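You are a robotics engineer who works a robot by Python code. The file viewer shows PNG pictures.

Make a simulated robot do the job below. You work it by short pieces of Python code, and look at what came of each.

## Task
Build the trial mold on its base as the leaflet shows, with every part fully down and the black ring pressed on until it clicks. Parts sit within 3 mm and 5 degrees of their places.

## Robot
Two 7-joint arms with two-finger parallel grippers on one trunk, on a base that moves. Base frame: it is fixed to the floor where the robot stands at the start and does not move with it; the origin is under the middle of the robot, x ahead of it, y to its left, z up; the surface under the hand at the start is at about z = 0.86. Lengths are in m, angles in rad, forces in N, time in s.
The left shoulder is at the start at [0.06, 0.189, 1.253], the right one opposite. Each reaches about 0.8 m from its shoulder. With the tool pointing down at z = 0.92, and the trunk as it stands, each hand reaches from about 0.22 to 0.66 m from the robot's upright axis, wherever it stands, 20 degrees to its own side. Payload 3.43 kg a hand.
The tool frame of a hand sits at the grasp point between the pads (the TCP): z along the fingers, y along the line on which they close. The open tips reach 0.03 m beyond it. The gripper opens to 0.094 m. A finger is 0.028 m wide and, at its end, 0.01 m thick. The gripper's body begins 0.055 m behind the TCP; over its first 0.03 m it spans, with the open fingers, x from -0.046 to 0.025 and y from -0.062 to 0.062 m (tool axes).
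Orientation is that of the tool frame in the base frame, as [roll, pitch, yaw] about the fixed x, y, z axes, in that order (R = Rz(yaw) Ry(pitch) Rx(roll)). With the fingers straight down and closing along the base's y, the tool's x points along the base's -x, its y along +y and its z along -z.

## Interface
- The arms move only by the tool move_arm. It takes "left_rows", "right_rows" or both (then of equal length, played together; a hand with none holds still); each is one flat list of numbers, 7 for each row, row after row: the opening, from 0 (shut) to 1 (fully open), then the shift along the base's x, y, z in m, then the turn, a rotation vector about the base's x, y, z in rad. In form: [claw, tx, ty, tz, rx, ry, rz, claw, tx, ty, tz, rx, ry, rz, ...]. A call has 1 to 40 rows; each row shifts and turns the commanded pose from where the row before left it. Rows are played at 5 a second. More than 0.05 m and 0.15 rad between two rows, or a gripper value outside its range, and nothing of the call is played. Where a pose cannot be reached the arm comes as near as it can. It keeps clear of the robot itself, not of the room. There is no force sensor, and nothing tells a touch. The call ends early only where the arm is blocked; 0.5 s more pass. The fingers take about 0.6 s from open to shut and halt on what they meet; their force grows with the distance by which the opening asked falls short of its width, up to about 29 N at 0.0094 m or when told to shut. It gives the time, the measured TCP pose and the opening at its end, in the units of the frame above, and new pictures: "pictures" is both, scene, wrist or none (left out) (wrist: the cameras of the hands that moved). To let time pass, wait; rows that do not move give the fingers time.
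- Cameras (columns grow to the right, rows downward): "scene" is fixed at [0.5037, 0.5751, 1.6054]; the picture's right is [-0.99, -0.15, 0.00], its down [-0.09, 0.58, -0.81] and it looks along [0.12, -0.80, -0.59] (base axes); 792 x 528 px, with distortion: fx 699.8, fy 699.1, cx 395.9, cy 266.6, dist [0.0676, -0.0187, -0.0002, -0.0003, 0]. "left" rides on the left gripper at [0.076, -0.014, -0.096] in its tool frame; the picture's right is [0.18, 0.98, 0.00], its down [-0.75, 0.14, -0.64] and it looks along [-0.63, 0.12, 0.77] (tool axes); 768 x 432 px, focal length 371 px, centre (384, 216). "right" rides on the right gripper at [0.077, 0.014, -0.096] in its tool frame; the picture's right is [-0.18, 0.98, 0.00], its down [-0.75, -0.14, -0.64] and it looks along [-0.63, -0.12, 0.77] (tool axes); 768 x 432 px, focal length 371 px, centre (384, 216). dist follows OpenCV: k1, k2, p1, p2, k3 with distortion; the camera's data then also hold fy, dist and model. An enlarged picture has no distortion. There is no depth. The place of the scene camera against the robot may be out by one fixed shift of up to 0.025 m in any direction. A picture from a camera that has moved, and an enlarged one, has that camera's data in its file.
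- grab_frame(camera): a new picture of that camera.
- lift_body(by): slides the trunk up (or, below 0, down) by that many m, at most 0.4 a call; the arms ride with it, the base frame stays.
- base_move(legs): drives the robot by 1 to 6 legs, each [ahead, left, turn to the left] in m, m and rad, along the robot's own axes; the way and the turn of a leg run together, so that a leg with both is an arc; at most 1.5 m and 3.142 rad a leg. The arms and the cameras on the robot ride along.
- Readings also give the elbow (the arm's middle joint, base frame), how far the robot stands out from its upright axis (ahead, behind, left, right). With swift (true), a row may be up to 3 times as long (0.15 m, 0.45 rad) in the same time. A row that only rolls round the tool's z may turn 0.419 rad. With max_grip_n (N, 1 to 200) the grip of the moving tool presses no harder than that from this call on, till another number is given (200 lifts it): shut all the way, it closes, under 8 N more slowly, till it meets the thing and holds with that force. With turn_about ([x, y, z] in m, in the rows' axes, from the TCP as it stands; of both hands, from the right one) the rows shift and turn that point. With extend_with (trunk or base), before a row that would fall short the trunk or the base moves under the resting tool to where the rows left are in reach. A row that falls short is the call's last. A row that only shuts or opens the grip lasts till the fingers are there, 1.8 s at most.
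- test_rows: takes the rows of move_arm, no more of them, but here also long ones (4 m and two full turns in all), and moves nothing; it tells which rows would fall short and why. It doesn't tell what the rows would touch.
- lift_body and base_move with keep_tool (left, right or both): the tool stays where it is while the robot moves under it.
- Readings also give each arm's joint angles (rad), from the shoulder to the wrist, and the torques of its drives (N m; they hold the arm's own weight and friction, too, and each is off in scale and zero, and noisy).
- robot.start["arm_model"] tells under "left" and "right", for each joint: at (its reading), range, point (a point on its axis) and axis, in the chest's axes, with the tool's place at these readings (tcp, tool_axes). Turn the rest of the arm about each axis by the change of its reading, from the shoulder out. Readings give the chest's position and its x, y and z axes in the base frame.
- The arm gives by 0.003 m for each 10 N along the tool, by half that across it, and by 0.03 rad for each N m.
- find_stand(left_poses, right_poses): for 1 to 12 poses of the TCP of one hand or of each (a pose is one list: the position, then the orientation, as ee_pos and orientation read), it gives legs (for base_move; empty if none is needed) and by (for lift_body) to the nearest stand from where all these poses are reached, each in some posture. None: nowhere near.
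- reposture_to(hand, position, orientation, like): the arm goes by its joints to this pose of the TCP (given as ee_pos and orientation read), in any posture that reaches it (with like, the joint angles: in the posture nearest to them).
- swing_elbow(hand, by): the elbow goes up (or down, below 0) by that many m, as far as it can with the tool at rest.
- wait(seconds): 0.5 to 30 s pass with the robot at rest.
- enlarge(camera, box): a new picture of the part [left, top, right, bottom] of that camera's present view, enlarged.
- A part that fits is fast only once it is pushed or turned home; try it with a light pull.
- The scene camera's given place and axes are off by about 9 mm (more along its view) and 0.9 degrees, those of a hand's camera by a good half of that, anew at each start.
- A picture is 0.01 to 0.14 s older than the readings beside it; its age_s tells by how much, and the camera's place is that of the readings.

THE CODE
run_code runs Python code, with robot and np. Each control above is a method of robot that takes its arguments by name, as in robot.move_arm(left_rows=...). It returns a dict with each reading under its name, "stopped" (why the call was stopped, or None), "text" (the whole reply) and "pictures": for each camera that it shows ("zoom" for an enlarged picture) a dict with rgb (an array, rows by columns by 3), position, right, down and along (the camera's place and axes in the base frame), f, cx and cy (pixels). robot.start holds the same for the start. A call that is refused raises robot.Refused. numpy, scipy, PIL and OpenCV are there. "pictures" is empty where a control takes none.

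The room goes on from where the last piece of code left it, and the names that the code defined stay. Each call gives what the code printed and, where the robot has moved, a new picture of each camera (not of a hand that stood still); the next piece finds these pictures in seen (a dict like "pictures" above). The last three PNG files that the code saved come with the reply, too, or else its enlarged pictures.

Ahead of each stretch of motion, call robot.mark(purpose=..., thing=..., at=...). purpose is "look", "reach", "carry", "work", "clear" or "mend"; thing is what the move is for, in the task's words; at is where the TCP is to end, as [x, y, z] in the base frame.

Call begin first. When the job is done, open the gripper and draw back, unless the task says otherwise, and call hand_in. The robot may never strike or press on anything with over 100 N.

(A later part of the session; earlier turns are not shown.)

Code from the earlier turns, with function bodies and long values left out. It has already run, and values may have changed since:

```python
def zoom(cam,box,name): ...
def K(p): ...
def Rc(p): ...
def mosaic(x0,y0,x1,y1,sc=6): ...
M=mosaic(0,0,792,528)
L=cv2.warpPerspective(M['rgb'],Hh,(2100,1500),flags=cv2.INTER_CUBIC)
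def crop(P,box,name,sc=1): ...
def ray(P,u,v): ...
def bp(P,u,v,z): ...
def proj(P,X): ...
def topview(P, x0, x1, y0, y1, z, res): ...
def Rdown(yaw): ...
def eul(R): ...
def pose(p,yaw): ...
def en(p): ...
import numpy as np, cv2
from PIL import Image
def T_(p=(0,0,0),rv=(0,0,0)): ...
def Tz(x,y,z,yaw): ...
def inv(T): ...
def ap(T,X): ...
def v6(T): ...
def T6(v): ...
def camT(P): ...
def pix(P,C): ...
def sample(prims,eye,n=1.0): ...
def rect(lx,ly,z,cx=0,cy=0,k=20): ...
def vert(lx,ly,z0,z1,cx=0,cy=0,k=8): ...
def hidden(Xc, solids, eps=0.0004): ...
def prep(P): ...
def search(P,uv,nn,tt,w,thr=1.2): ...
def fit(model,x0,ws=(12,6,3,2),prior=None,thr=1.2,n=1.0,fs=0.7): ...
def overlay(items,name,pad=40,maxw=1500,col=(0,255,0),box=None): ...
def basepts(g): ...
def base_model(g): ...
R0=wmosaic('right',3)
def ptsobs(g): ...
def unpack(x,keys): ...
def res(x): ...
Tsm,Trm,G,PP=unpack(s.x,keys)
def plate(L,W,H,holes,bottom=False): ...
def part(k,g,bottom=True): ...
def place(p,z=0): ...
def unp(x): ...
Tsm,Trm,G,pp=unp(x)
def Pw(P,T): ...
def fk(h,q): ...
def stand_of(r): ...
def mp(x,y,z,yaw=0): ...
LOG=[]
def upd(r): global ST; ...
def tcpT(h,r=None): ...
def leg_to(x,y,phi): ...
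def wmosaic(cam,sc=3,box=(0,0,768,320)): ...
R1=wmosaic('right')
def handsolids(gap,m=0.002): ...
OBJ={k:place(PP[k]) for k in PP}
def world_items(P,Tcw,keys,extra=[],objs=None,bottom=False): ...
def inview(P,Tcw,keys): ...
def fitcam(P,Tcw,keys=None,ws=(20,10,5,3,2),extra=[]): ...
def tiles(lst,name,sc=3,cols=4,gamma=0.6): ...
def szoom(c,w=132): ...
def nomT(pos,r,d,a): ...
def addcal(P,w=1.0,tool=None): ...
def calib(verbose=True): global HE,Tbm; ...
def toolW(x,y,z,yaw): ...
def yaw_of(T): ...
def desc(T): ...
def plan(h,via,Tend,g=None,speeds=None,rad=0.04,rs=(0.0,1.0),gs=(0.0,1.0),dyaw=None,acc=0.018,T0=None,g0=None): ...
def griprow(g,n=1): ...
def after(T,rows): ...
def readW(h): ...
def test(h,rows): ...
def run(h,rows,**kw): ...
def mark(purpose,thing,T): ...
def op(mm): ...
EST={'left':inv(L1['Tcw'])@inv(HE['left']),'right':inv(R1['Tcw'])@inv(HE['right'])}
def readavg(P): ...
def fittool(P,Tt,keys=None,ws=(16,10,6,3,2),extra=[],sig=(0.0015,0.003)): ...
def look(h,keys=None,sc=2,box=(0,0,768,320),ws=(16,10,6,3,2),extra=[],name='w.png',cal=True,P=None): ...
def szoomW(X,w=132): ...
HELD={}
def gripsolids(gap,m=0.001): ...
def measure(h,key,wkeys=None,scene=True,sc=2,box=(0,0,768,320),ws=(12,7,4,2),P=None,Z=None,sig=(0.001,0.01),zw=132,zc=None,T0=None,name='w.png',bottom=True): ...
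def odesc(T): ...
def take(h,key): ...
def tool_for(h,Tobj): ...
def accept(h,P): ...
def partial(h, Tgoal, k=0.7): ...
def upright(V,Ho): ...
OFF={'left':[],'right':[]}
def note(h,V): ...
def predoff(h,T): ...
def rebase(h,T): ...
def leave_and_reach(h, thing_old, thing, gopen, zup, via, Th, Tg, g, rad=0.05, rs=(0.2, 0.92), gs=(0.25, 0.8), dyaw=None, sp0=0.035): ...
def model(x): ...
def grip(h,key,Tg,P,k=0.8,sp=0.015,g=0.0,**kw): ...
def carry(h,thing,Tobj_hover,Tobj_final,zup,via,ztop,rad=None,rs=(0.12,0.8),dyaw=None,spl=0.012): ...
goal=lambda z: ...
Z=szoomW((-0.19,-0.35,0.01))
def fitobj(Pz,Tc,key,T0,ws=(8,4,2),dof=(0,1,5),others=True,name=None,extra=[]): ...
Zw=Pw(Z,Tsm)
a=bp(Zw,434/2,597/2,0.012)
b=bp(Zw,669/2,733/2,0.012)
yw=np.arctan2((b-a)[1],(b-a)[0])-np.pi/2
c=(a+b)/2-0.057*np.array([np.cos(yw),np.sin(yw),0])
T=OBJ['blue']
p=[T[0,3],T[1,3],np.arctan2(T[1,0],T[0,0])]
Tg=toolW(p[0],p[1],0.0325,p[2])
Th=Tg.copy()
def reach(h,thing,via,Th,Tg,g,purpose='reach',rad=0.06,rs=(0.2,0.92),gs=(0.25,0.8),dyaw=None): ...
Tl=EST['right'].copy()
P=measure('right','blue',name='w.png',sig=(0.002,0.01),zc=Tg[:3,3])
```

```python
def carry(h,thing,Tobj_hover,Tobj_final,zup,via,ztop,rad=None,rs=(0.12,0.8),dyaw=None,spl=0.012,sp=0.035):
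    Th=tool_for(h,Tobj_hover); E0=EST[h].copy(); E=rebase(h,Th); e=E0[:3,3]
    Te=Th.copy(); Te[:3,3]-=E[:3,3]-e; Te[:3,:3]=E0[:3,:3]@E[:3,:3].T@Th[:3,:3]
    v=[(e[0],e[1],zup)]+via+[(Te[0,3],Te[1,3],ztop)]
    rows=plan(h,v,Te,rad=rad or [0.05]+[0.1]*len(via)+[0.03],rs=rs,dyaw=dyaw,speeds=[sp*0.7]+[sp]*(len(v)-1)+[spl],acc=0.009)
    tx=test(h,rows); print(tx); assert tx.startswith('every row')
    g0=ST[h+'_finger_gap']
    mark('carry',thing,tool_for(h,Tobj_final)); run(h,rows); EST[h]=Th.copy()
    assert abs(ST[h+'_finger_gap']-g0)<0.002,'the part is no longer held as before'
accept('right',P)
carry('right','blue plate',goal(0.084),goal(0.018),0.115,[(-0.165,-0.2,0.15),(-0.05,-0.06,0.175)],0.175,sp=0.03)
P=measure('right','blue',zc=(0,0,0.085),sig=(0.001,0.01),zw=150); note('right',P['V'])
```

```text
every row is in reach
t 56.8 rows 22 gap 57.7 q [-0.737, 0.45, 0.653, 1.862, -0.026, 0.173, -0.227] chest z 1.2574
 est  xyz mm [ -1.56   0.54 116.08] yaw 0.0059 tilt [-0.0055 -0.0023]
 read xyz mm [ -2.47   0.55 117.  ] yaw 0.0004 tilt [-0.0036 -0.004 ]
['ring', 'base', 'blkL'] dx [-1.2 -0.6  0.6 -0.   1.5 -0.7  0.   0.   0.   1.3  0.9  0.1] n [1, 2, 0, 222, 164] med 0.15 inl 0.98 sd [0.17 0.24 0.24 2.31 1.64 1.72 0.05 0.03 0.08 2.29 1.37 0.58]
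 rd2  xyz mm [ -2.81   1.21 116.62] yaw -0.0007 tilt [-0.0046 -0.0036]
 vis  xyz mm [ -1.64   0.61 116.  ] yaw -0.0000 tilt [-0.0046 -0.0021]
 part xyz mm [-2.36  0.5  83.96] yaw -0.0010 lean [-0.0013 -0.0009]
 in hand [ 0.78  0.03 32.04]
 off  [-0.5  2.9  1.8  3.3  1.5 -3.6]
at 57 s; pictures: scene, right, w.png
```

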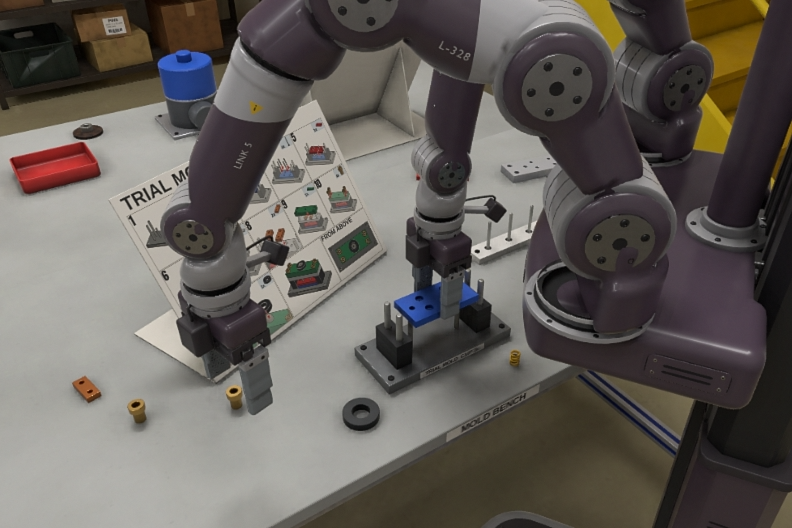

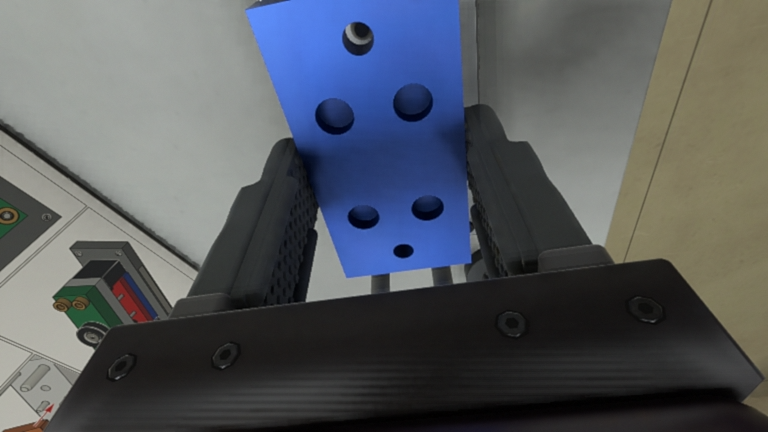

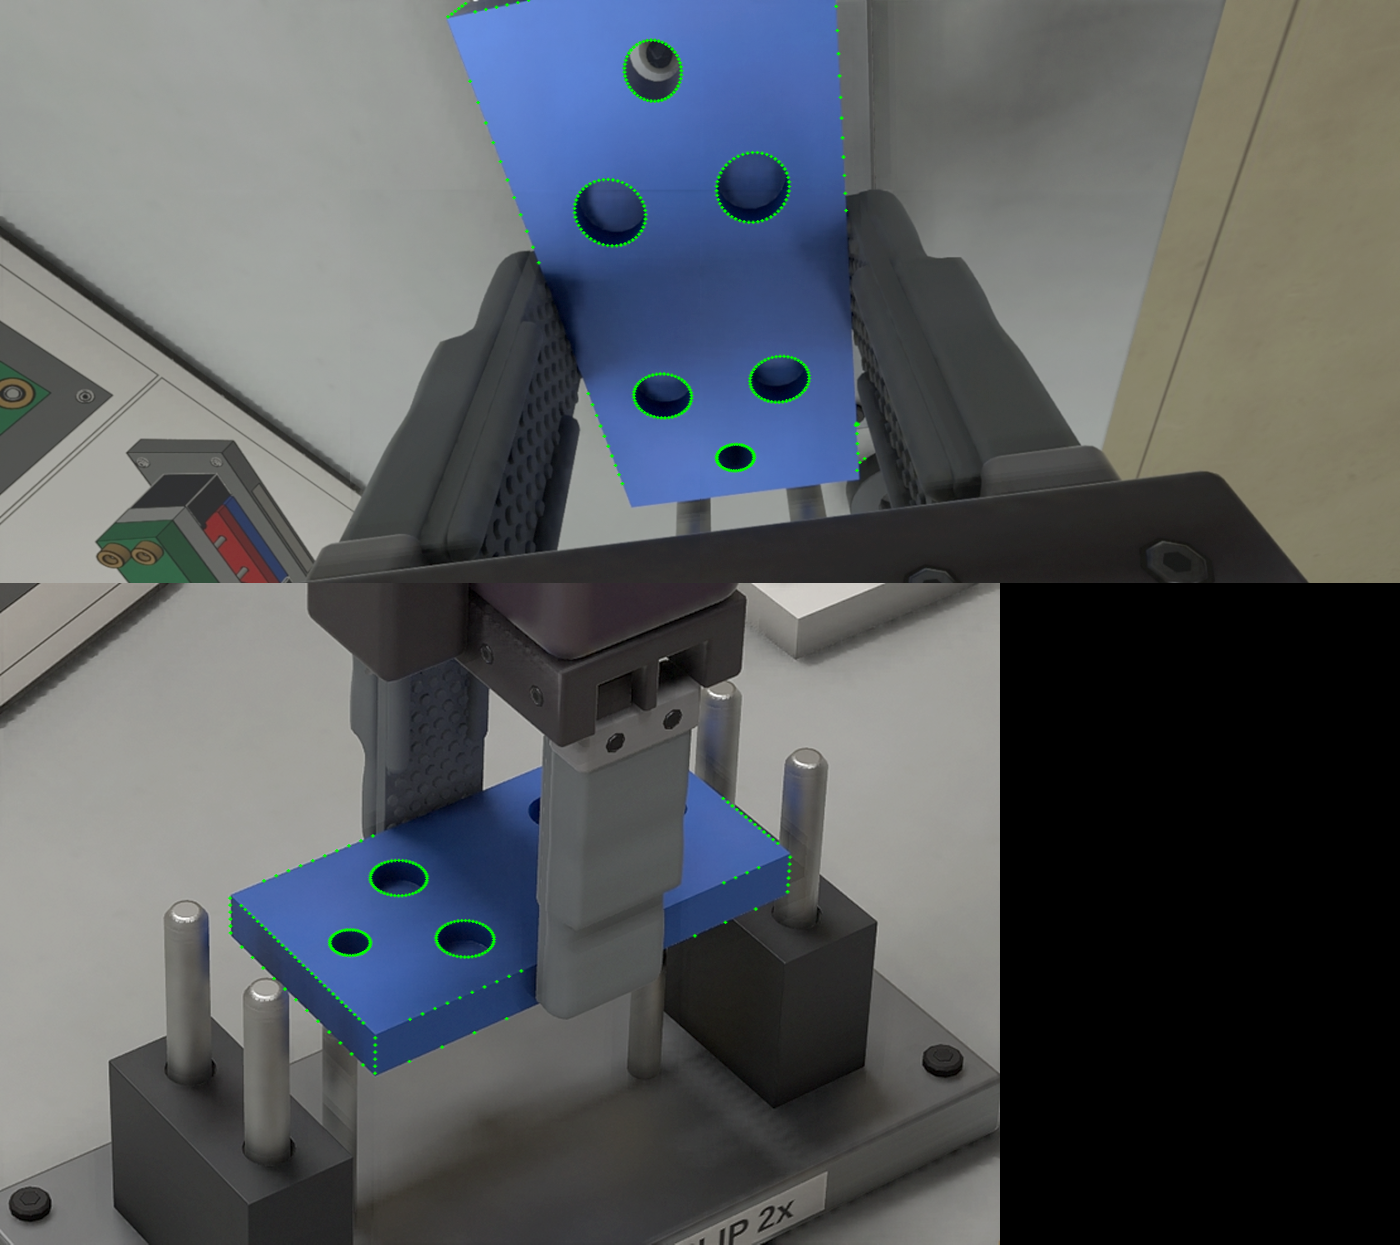

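```python
def hidden(Xc,solids,eps=4e-4):
    hid=np.zeros(len(Xc),bool)
    for T,s in solids:
        Ti=inv(T); o=Ti[:3,3]; d=ap(Ti,Xc)-o
        d=np.where(np.abs(d)<1e-12,1e-12,d)
        if s[0]=='b':
            lo=np.array(s[1])+eps;hi=np.array(s[2])-eps
            t0=(lo-o)/d;t1=(hi-o)/d
            a=np.minimum(t0,t1).max(1);b=np.maximum(t0,t1).min(1); holes=s[3] if len(s)>3 else []
        else:
            _,x,y,r,z0,z1=s[:6]; r=r-eps; holes=s[6] if len(s)>6 else []
            ox,oy=o[0]-x,o[1]-y
            A=d[:,0]**2+d[:,1]**2;B=ox*d[:,0]+oy*d[:,1];C=ox*ox+oy*oy-r*r
            q=B*B-A*C; ok=q>0; q=np.sqrt(np.maximum(q,0))
            t0=(z0+eps-o[2])/d[:,2];t1=(z1-eps-o[2])/d[:,2]
            a=np.maximum((-B-q)/A,np.minimum(t0,t1));b=np.minimum((-B+q)/A,np.maximum(t0,t1)); b=np.where(ok,b,-1)
        h=(a<b)&(a<1)&(b>0)
        if holes and h.any():
            pa=o+d*a[:,None]; pb=o+d*np.minimum(b,1)[:,None]
            for x,y,r in holes: h&=~((np.hypot(pa[:,0]-x,pa[:,1]-y)<r-3e-4)&(np.hypot(pb[:,0]-x,pb[:,1]-y)<r-3e-4))
        hid|=h
    return hid
def plate(L,W,H,holes,bottom=False):
    pr=rect(L,W,H)+vert(L,W,0,H,k=4)+[('c',x,y,H,r,'all') for x,y,r in holes]
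    if bottom: pr+=rect(L,W,0,k=8)
    return pr,[('b',(-L/2,-W/2,0),(L/2,W/2,H),holes)]
_gs=gripsolids;_hs=handsolids
def gripsolids(gap,m=0.001): return [('b',(-0.05,-0.066,-0.085),(0.0255,0.066,-0.0545))]+_gs(gap,m)[1:]
def handsolids(gap,m=0.002): return [('b',(-0.05,-0.066,-0.085),(0.0255,0.066,-0.0545))]+_hs(gap,m)[1:]
_part=part
def part(k,g,bottom=True):
    if k=='bench': return [('s',(-0.75,G['by'],-0.001),(0.6,G['by'],-0.001),150)],[]
    pr,so=_part(k,g,bottom)
    if k=='base':
        w=G['bw']; pr=pr+[('s',(-.11,a*w,0.0175),(.11,a*w,0.0175),30) for a in(1,-1)]
    return pr,so
G.update(by=0.1495,bw=0.0488)
# where the base and bench edges appear, from an earlier well-posed picture is not kept: show them here
OFF['right'].pop()
P=measure('right','blue',P=P,Z=P['Z'],sig=(0.001,0.01)); note('right',P['V'])
```

```text
['ring', 'base', 'blkL'] dx [-1.2 -0.6  0.6 -2.5  2.6  0.5  0.   0.   0.   0.3  0.2 -0. ] n [10, 38, 0, 244, 164] med 0.18 inl 0.97 sd [0.07 0.09 0.12 1.33 1.18 0.73 0.05 0.03 0.07 1.85 1.09 0.55]
 rd2  xyz mm [ -2.81   1.21 116.62] yaw -0.0007 tilt [-0.0046 -0.0036]
 vis  xyz mm [ -1.65   0.6  116.03] yaw -0.0013 tilt [-0.0021 -0.001 ]
 part xyz mm [-2.37  0.55 83.96] yaw -0.0023 lean [-0.0008 -0.0024]
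 in hand [ 0.75  0.02 32.07]
 off  [-0.6  2.9  1.8  5.9  2.6 -4.8]
at 57 s; pictures: w.png
```

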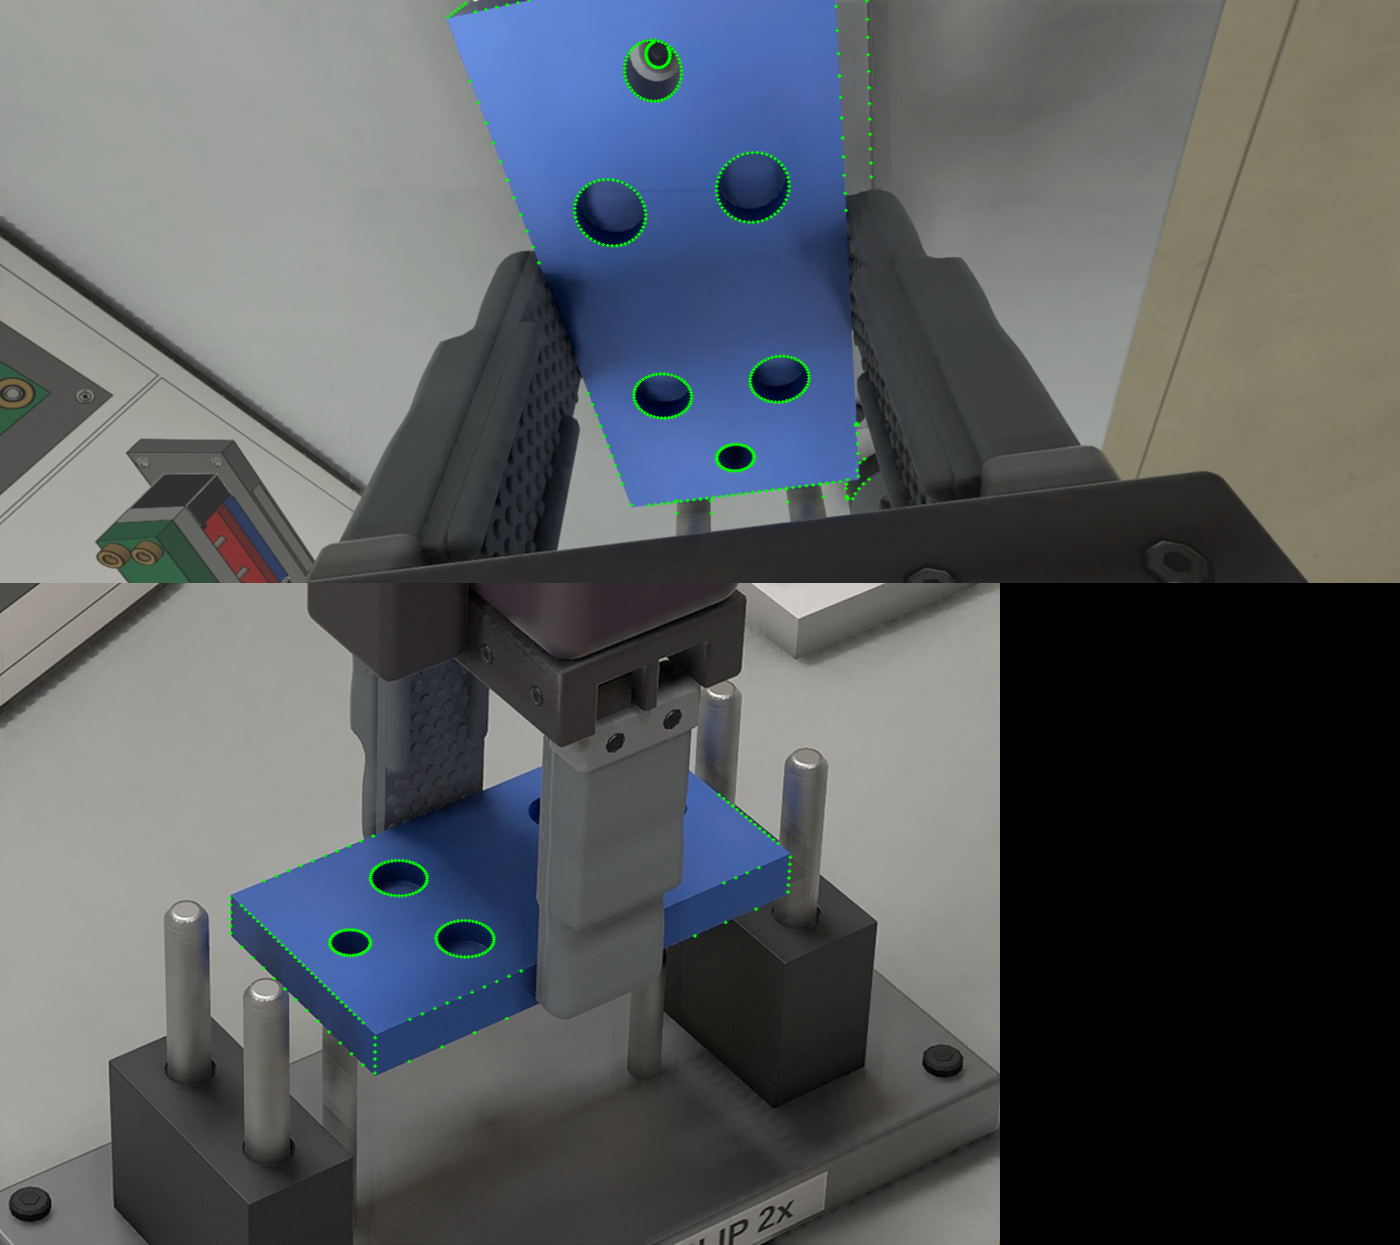

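```python
def step(h,Tobj,k=0.8,sp=0.004,first=None,acc=0.005):
    Th=partial(h,tool_for(h,Tobj),k); e=Th[:3,3]
    via=[] if first is None else [(e[0],e[1],EST[h][2,3]-first)]
    run(h,plan(h,via,Th,speeds=([0.003] if via else [])+[sp],rad=0.001,acc=acc,rs=(0,1) if first is None else (0,0.3)))
def err(P,Tobj,pts=((0,0,0),)):
    d=ap(P['V']@P['Ho'],pts)-ap(Tobj,pts); return np.hypot(d[:,0],d[:,1]).max()
accept('right',P); step('right',goal(0.0775))
P=measure('right','blue',zc=(0,0,0.08),sig=(0.0005,0.004),zw=150,name='a.png'); note('right',P['V']); accept('right',P)
if err(P,goal(0),[(.044,0,0),(-.044,0,0)])<0.0011:
    step('right',goal(0.068),k=0.7,sp=0.003,first=0.001)
    P=measure('right','blue',zc=(0,0,0.075),sig=(0.0005,0.004),zw=150); note('right',P['V']); accept('right',P)
```

```text
t 57.6 rows 2 gap 57.7 q [-0.737, 0.473, 0.653, 1.841, -0.028, 0.168, -0.227] chest z 1.2574
 est  xyz mm [  0.27   0.22 109.57] yaw 0.0006 tilt [-0.004  -0.0003]
 read xyz mm [  1.29  -0.64 110.8 ] yaw 0.0004 tilt [-0.0036 -0.002 ]
['ring', 'base', 'blkL'] dx [-0.2 -0.2  0.6 -0.2  0.7  1.3 -0.   0.   0.   1.6  0.8  0.3] n [7, 31, 12, 244, 165] med 0.17 inl 0.99 sd [0.06 0.08 0.11 1.24 1.06 0.87 0.05 0.03 0.07 1.7  1.04 0.55]
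 rd2  xyz mm [  0.79   0.37 110.98] yaw 0.0007 tilt [-0.0054 -0.0014]
 vis  xyz mm [  1.02   0.18 110.4 ] yaw -0.0005 tilt [-0.0052 -0.0007]
 part xyz mm [ 0.25  0.06 78.37] yaw -0.0013 lean [ 0.0002 -0.0009]
 in hand [ 0.79  0.04 32.03]
 off  [ 0.2  2.8  2.7  4.7  2.2 -6. ]
t 58.6 rows 4 gap 57.7 q [-0.733, 0.508, 0.663, 1.819, -0.021, 0.148, -0.241] chest z 1.2574
 est  xyz mm [  0.84   0.16 100.03] yaw 0.0003 tilt [-0.0058 -0.0009]
 read xyz mm [ 1.83 -1.39 98.5 ] yaw 0.0054 tilt [-0.0046 -0.    ]
['ring', 'base', 'blkL'] dx [-0.8  0.2  0.4 -2.   1.  -1.2  0.  -0.  -0.1 -1.3 -0.8 -0.1] n [3, 69, 29, 244, 158] med 0.23 inl 0.95 sd [0.05 0.06 0.09 1.78 1.22 0.74 0.05 0.03 0.07 1.82 1.08 0.53]
 rd2  xyz mm [ 0.3  -0.57 99.  ] yaw 0.0055 tilt [-0.0035  0.0003]
 vis  xyz mm [ 1.14 -0.31 98.63] yaw 0.0067 tilt [-0.0016  0.0014]
 part xyz mm [ 0.34 -0.33 66.54] yaw 0.0059 lean [ 0.0016 -0.0032]
 in hand [ 0.76  0.03 32.08]
 off  [0.5 2.4 1.3 9.  4.5 0.4]
at 59 s; pictures: scene, right, a.png, w.png
```

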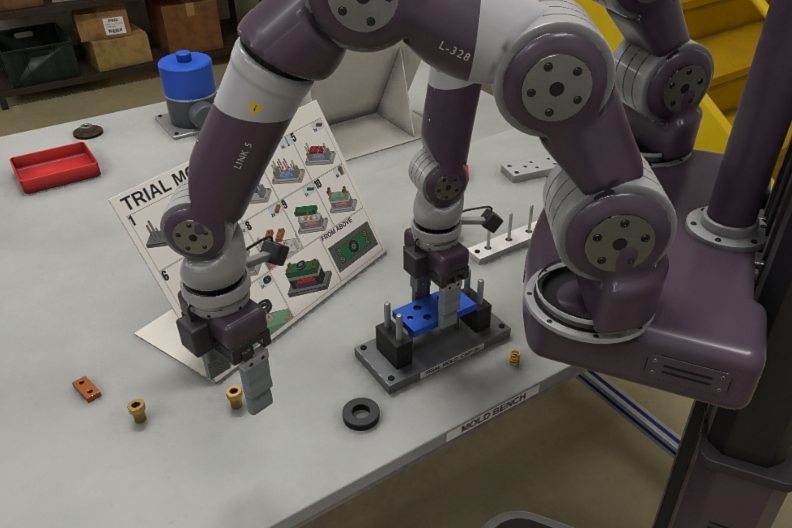

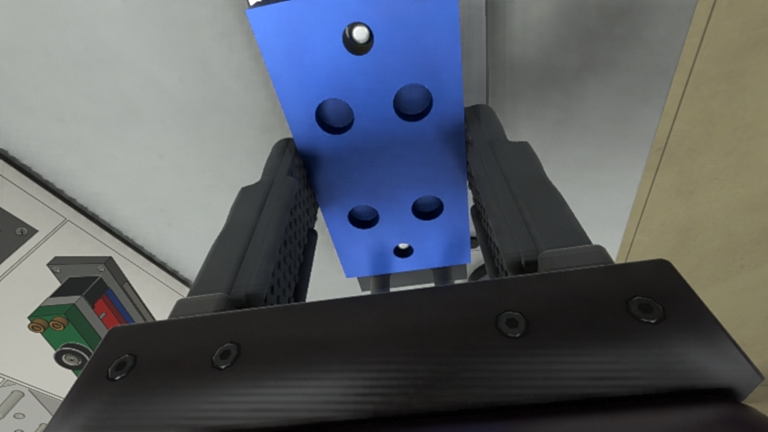

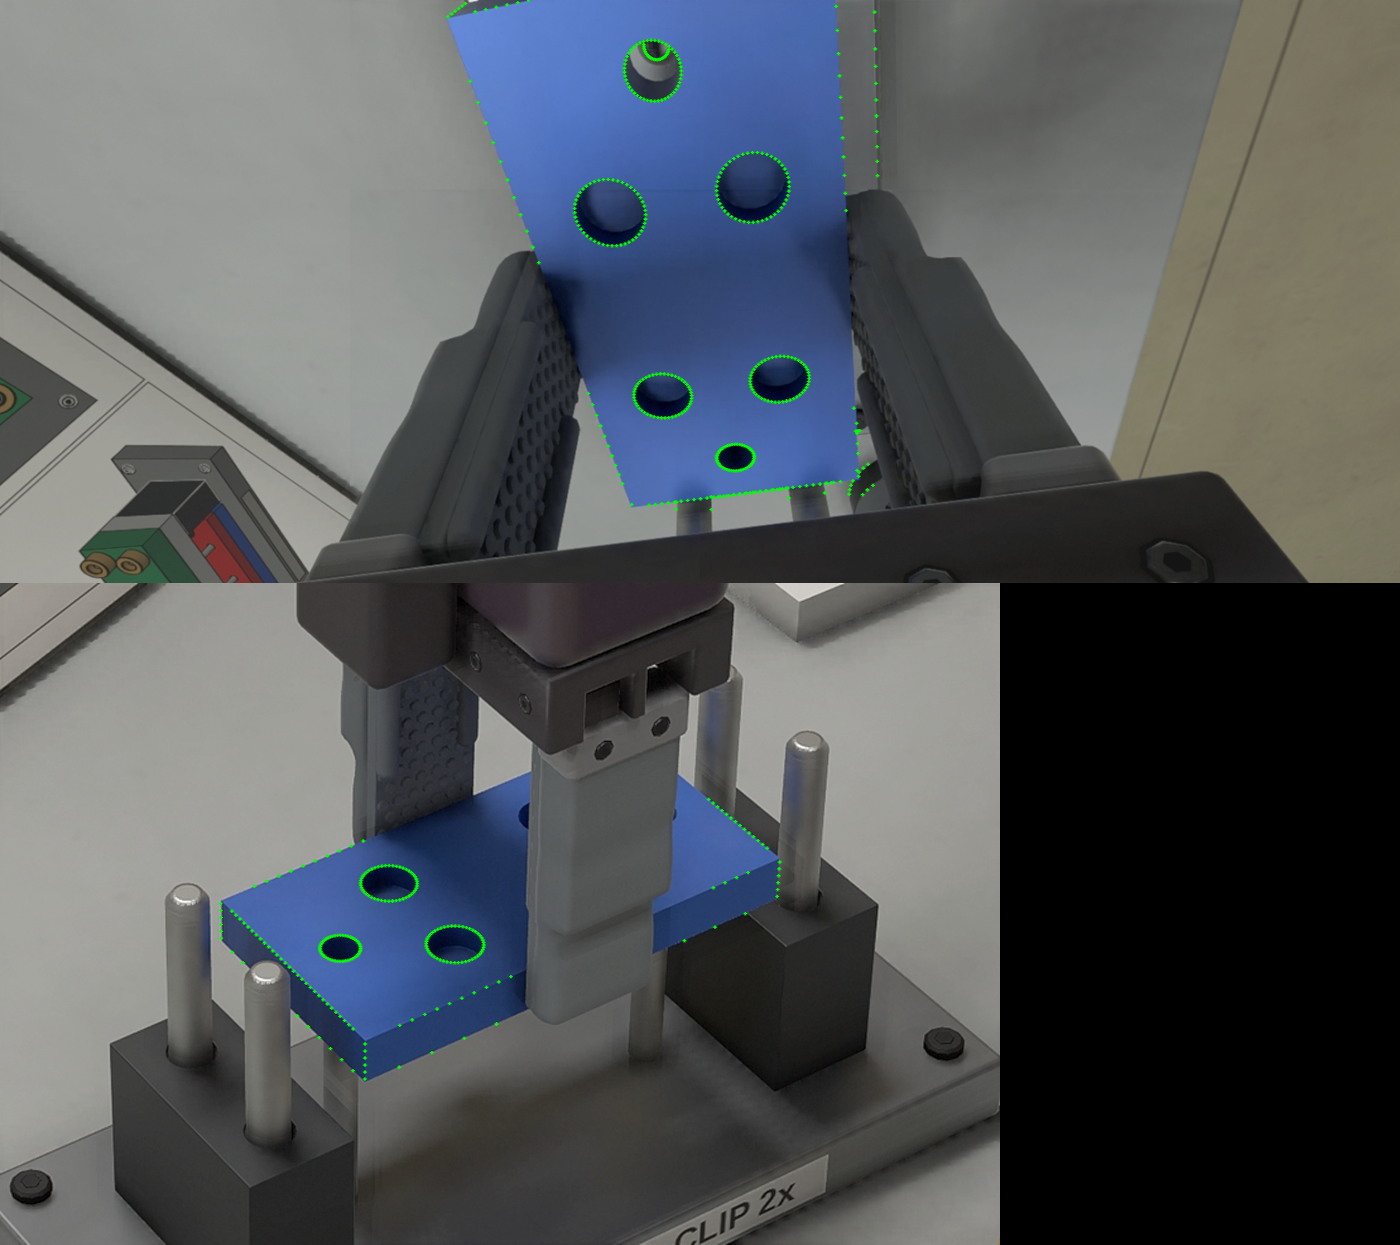

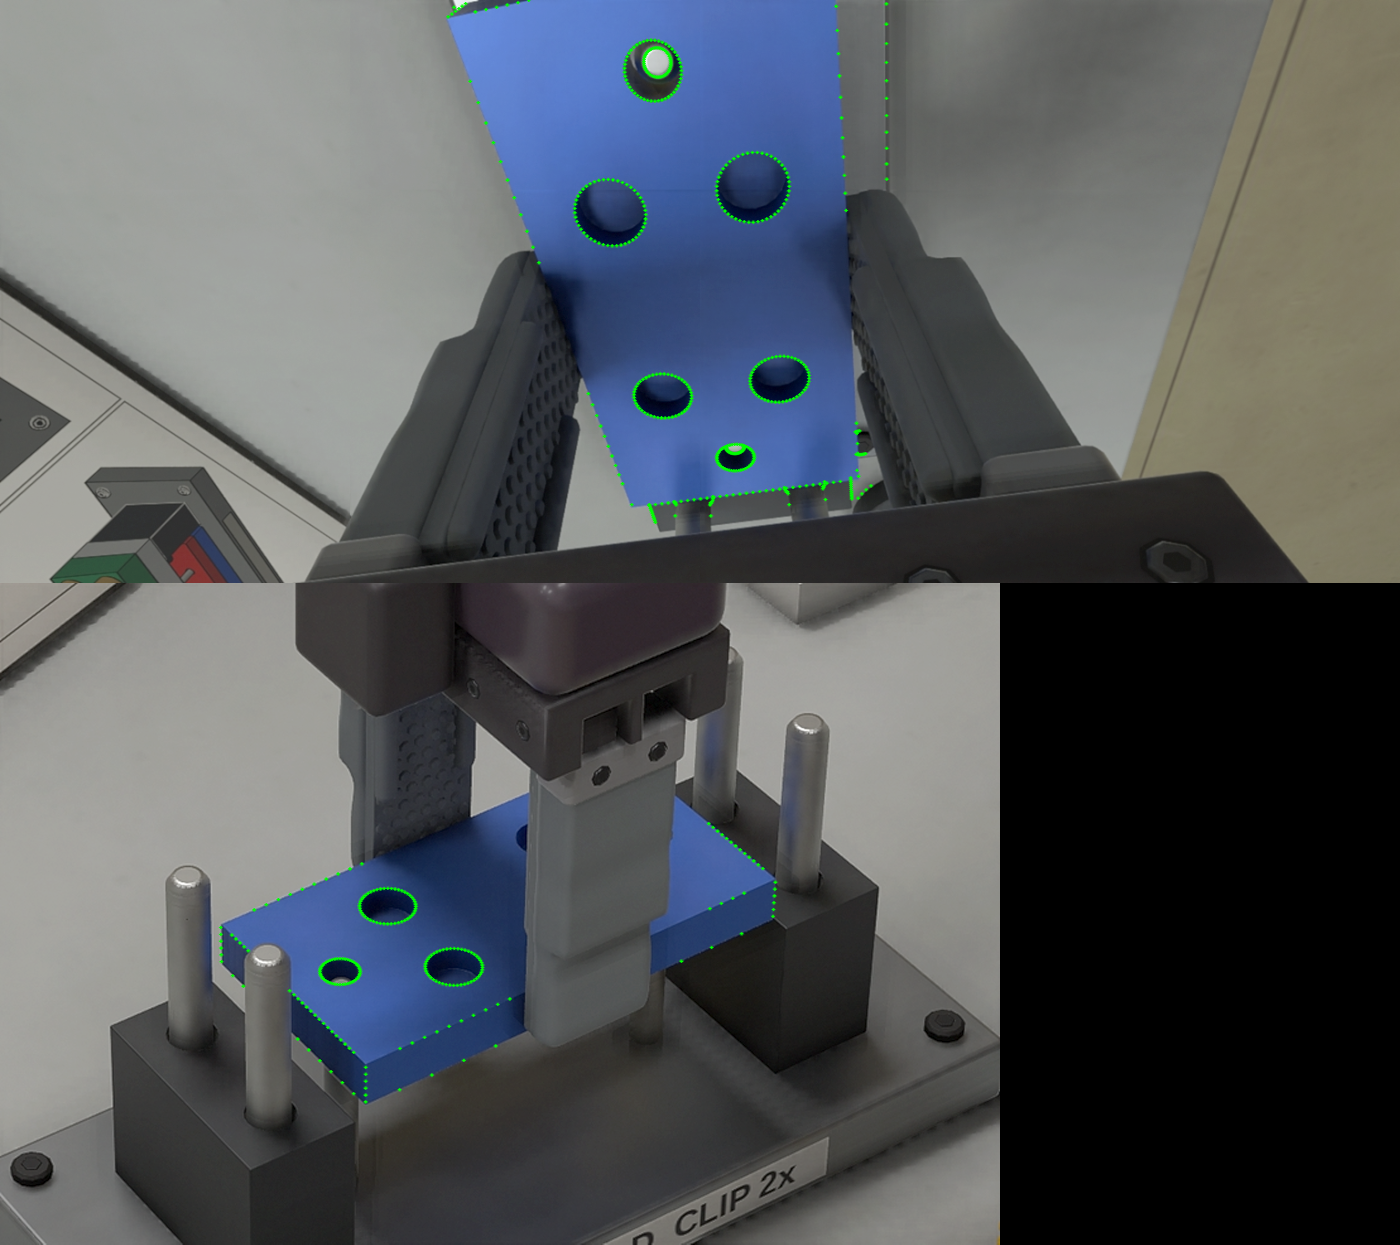

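```python
step('right',goal(0.0178),k=0.6,sp=0.01)
P=measure('right','blue',zc=(0,0,0.04),sig=(0.0005,0.004),zw=150); note('right',P['V']); accept('right',P)
```

```text
t 60.5 rows 7 gap 57.7 q [-0.738, 0.634, 0.735, 1.707, -0.117, 0.058, -0.134] chest z 1.2574
 est  xyz mm [ 0.9  -0.05 49.88] yaw 0.0032 tilt [-0.0035  0.0004]
 read xyz mm [-0.52 -0.11 50.7 ] yaw -0.0006 tilt [-0.0086 -0.007 ]
['ring', 'base', 'blkL', 'blkR'] dx [-0.7 -0.6  0.3 -3.5  4.9 -2.3  0.  -0.  -0.  -1.1 -2.2 -0.3] n [0, 77, 2, 3, 210, 110] med 0.27 inl 0.93 sd [0.05 0.04 0.1  1.31 1.15 0.91 0.05 0.03 0.08 1.84 1.16 0.62]
 rd2  xyz mm [-0.4  0.5 51.3] yaw -0.0007 tilt [-0.0093 -0.0065]
 vis  xyz mm [ 0.27 -0.13 50.96] yaw 0.0016 tilt [-0.0058 -0.0017]
 part xyz mm [-0.42 -0.3  18.87] yaw 0.0004 lean [-0.0037  0.0021]
 in hand [ 0.74  0.02 32.1 ]
 off  [-0.1  2.3  2.3  6.7  2.4 -1.2]
at 60 s; pictures: scene, right, w.png
```

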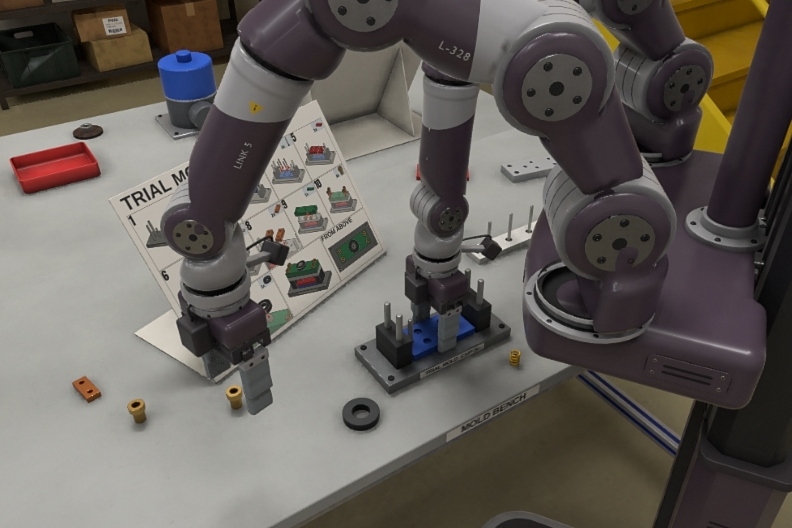

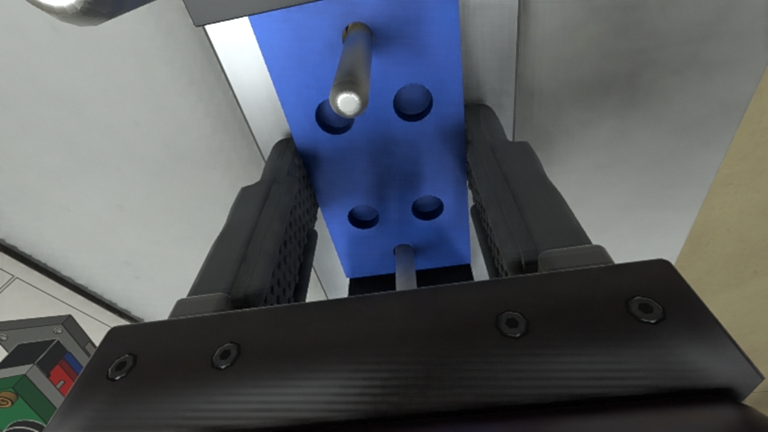

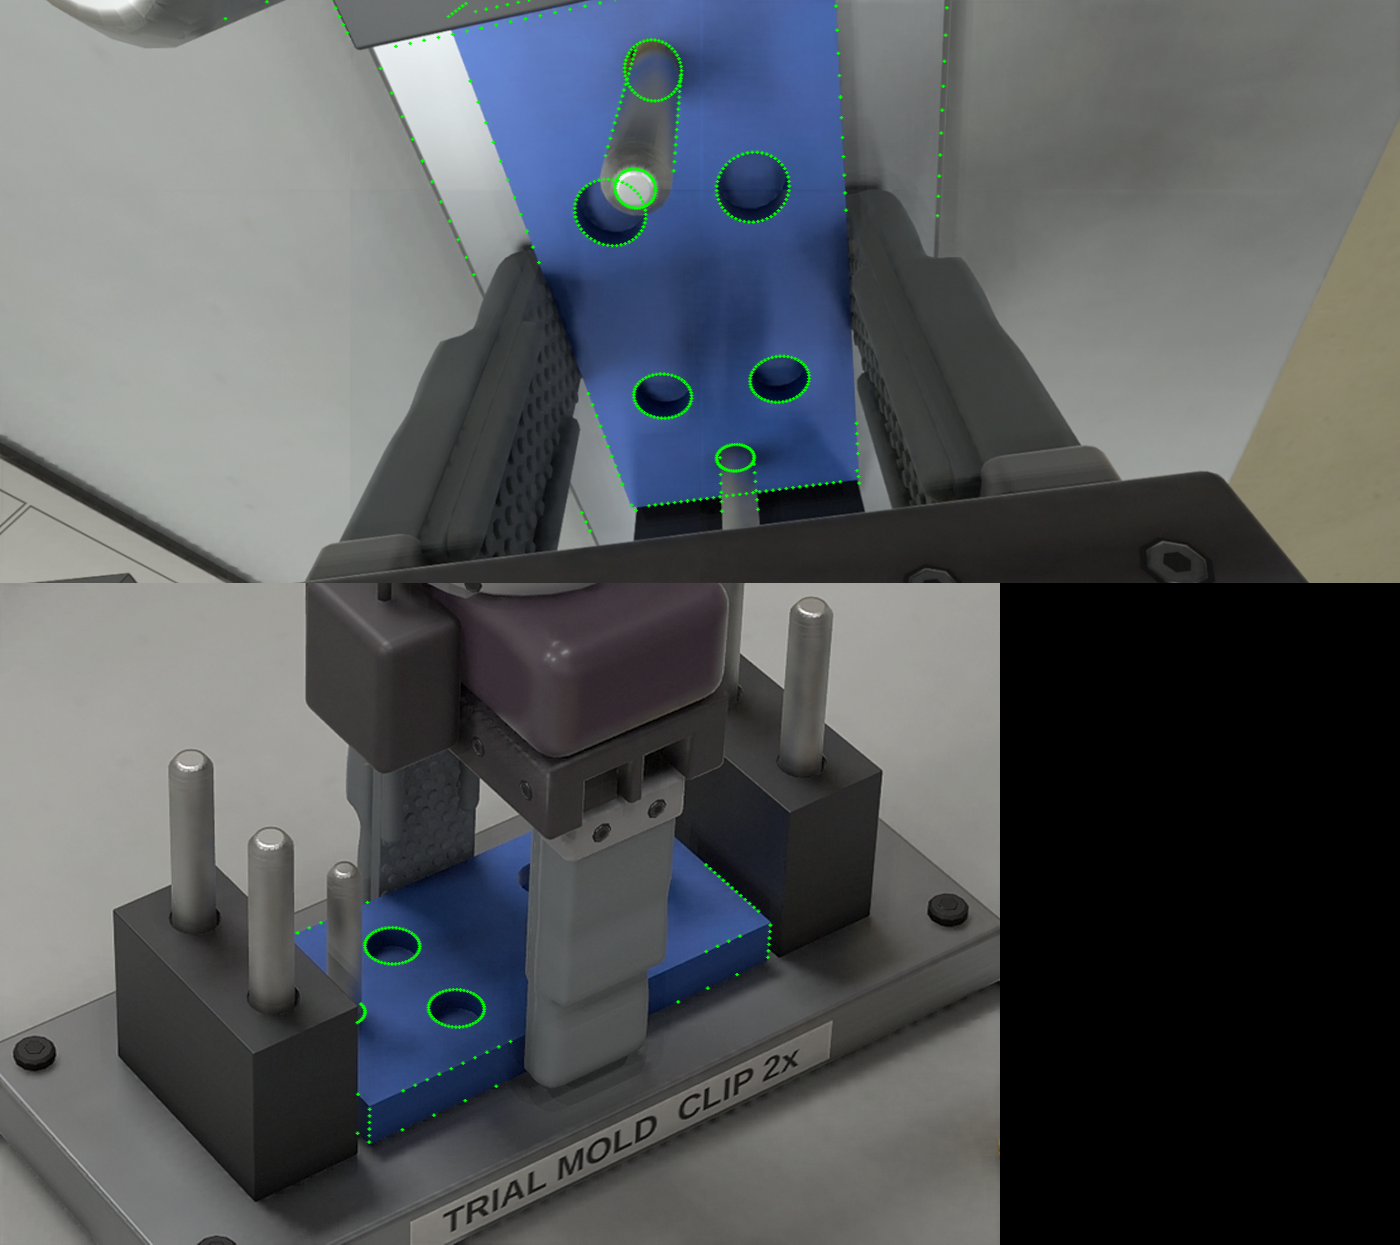

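```python
Rk=OBJ['rack']
def model(x):
    out=[]
    for Pz,Tc in((M,Tsm),(R0,R0['Tcw']),(R1,R1['Tcw'])):
        for i in range(4):
            if Pz is R1 and i>1: continue
            if Pz is R0 and i==0: continue
            T=Tc@Rk@Tz((2-i)*0.05+x[2*i],x[2*i+1],0,0)
            out.append((Pz,T,[('y',0,0,x[8],0.017,x[9]-0.004),('c',0,0,x[9],x[10],'all')],[]))
    return out
x,info=fit(model,np.r_[np.zeros(8),0.003,0.0705,0.0015],ws=(5,3,2)); print(x*1000,info['med'],info['inl'])
overlay(model(x),'a.png',pad=60)
xpin=x
tiles([(R0,(927,580),40),(R0,(1048,648),40),(R0,(1157,711),40),(R0,(1257,767),40),(R1,(1975,42),40),(R1,(2115,122),40),(M,(2150+1255,800+470),60)][:6]+[(M,(2150+776,800+687),40),(M,(2150+900,800+636),40)],'b.png',sc=5)
Image.fromarray(cv2.resize(L[140:240,1560:1640],None,fx=6,fy=6,interpolation=cv2.INTER_CUBIC)).save('c.png')
```

```text
[-0.0966 -0.0541 -0.0321  0.0016 -0.0187  0.0723  0.0052  0.0951  2.9357 70.9017  1.6407] 0.2708083644605186 0.954183266932271
at 60 s; pictures: a.png, b.png, c.png
```

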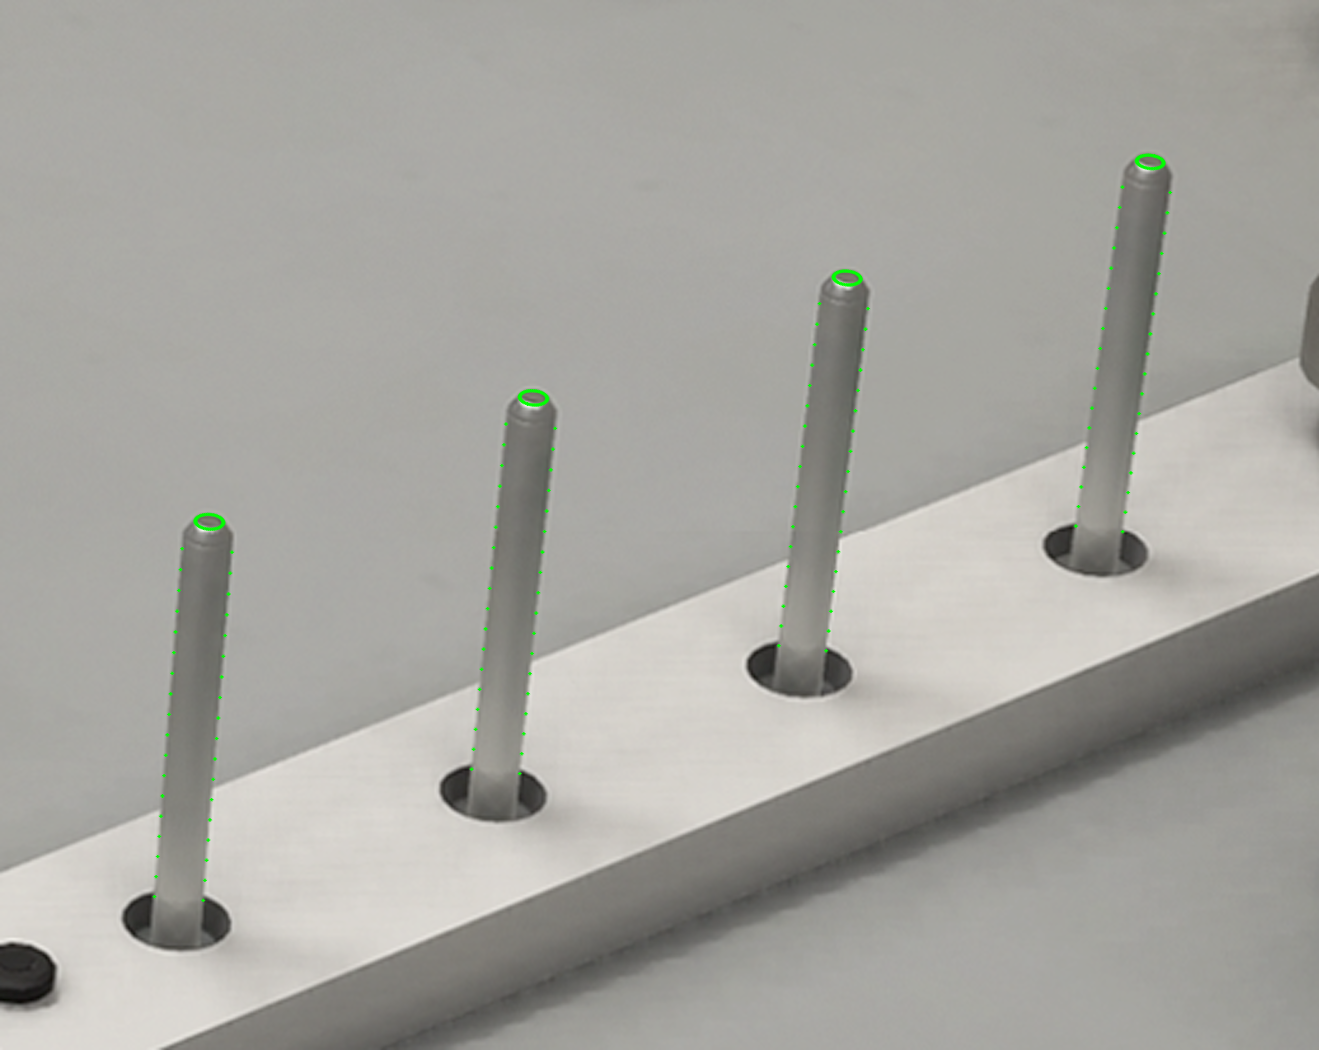

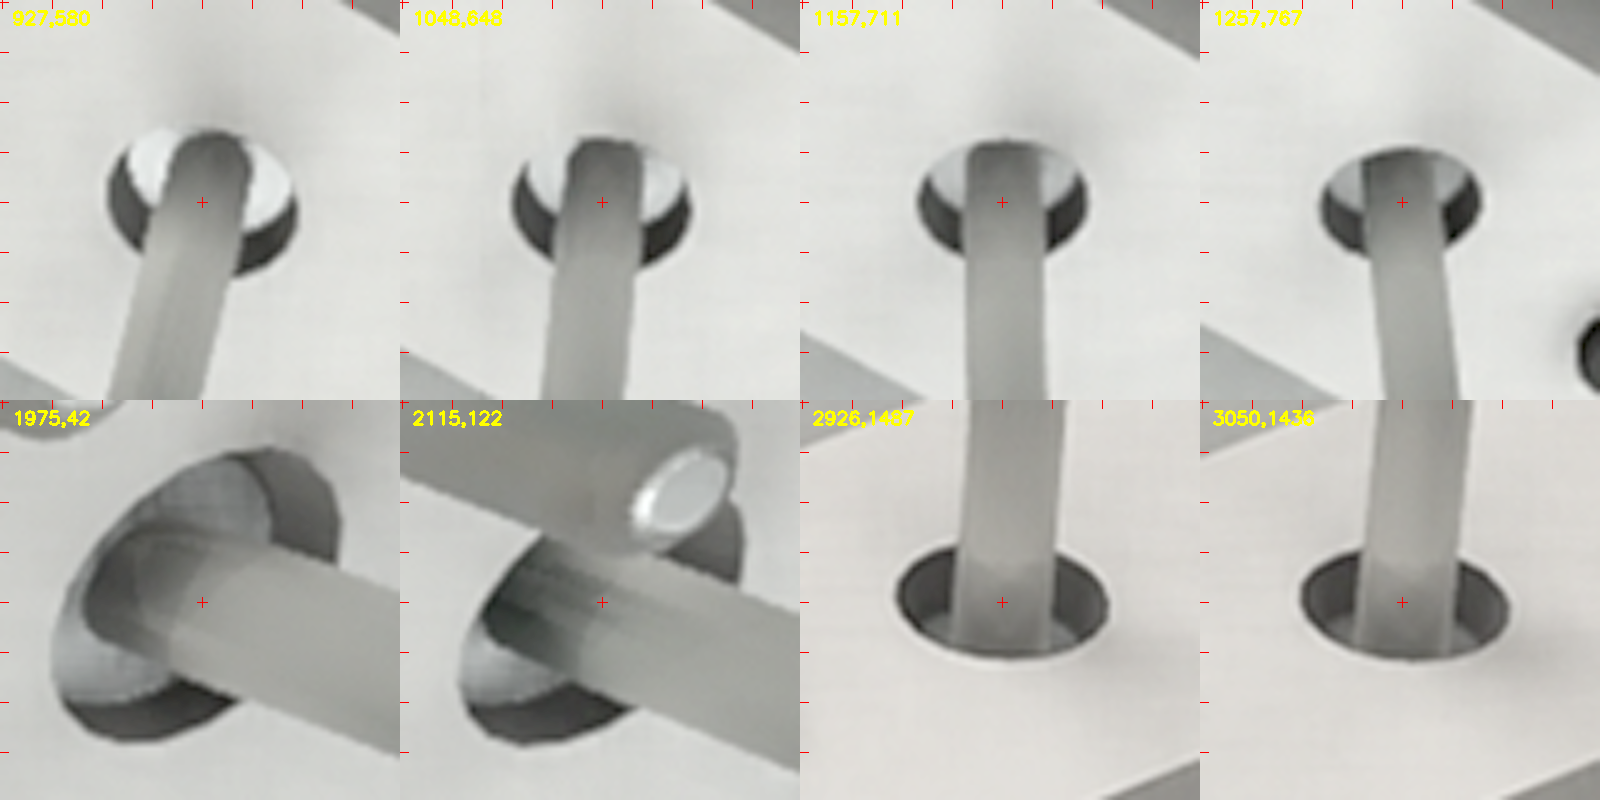

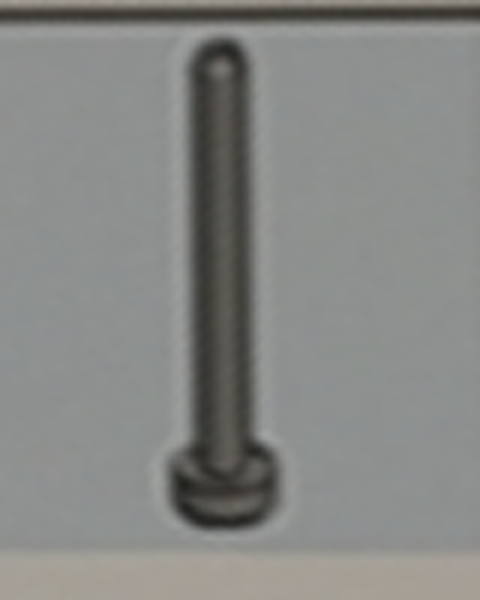

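```python
G.update(pl=0.067,phr=0.0058,phh=0.005,pt=0.00164)
_part2=part
def part(k,g,bottom=True):
    if k[:3]=='pin':
        return ([('y',0,0,0.003,g['phh']+0.003,g['pl']-0.004),('y',0,0,0.003,g['phh']+0.002,0.03),('c',0,0,g['pl'],g['pt'],'all'),('c',0,0,g['phh'],g['phr'],'all'),('c',0,0,g['phh'],0.003,'near')]+([('c',0,0,0.0008,g['phr'],'near')] if bottom else []),
                [('y',0,0,0.003,0,g['pl']-0.001),('y',0,0,g['phr'],0,g['phh'])])
    return _part2(k,g,bottom)
for i in range(4): OBJ['pin%d'%i]=Rk@Tz((2-i)*0.05,0,0.0709-G['pl'],-PP['rack'][2])
OBJ['sprue']=Rk@Tz(-0.1,0,0.004,0)
OBJ['blue']=Tz(-0.0004,-0.0003,0.018,0); HELD.pop('right')
Tl=EST['right'].copy(); Tl[2,3]-=0.001; run('right',plan('right',[],Tl,speeds=[0.003]))
p=OBJ['pin0'][:3,3]; Tg=toolW(p[0],p[1],0.0709+0.03-0.016,0); Th=Tg.copy(); Th[2,3]=0.113
leave_and_reach('right','blue plate','ejector pin',op(70),0.175,[(-0.1,-0.11,0.175),(p[0],p[1],0.16)],Th,Tg,op(26),rad=[0.03,0.06,0.04],gs=(0.35,0.85))
P=look('right',keys=['rack','pin0','pin1','base','blkR','buR1']); note('right',P['V'])
```

```text
t 61.0 rows 1 gap 57.7 q [-0.738, 0.641, 0.73, 1.705, -0.108, 0.059, -0.141] chest z 1.2575
 est  xyz mm [ 0.27 -0.13 49.96] yaw 0.0016 tilt [-0.0058 -0.0017]
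 read xyz mm [-0.17 -0.02 50.7 ] yaw -0.0006 tilt [-0.0066 -0.003 ]
every row is in reach
t 61.6 rows 1 gap 70.0 q [-0.738, 0.644, 0.726, 1.705, -0.106, 0.061, -0.152] chest z 1.2574
 est  xyz mm [ 0.27 -0.13 49.96] yaw 0.0016 tilt [-0.0058 -0.0017]
 read xyz mm [ 0.12 -0.15 49.2 ] yaw 0.0074 tilt [-0.0076 -0.0021]
t 64.6 rows 13 gap 26.5 q [0.288, 0.302, 0.792, 2.04, 0.03, 0.002, -1.311] chest z 1.2565
 est  xyz mm [-230.15 -149.99  113.39] yaw 0.0001 tilt [ 0.0029 -0.0006]
 read xyz mm [-232.44 -152.93  116.3 ] yaw 0.0034 tilt [-0.0056 -0.002 ]
['rack', 'pin0', 'pin1', 'base', 'blkR', 'buR1'] dx [-0.5 -1.1  1.3  0.8 -2.2 -1.3] n 355 med 0.49 inl 0.93 sd [0.07 0.06 0.11 0.61 0.82 0.35]
 rd2  xyz mm [-232.2  -151.84  116.02] yaw 0.0043 tilt [-0.0054 -0.0014]
 vis  xyz mm [-231.65 -152.96  114.7 ] yaw 0.0057 tilt [-0.0062 -0.0036]
 off  [-1.6 -0.7  3.6 -2.5 -0.6  4.4]
at 65 s; pictures: scene, right, w.png
```

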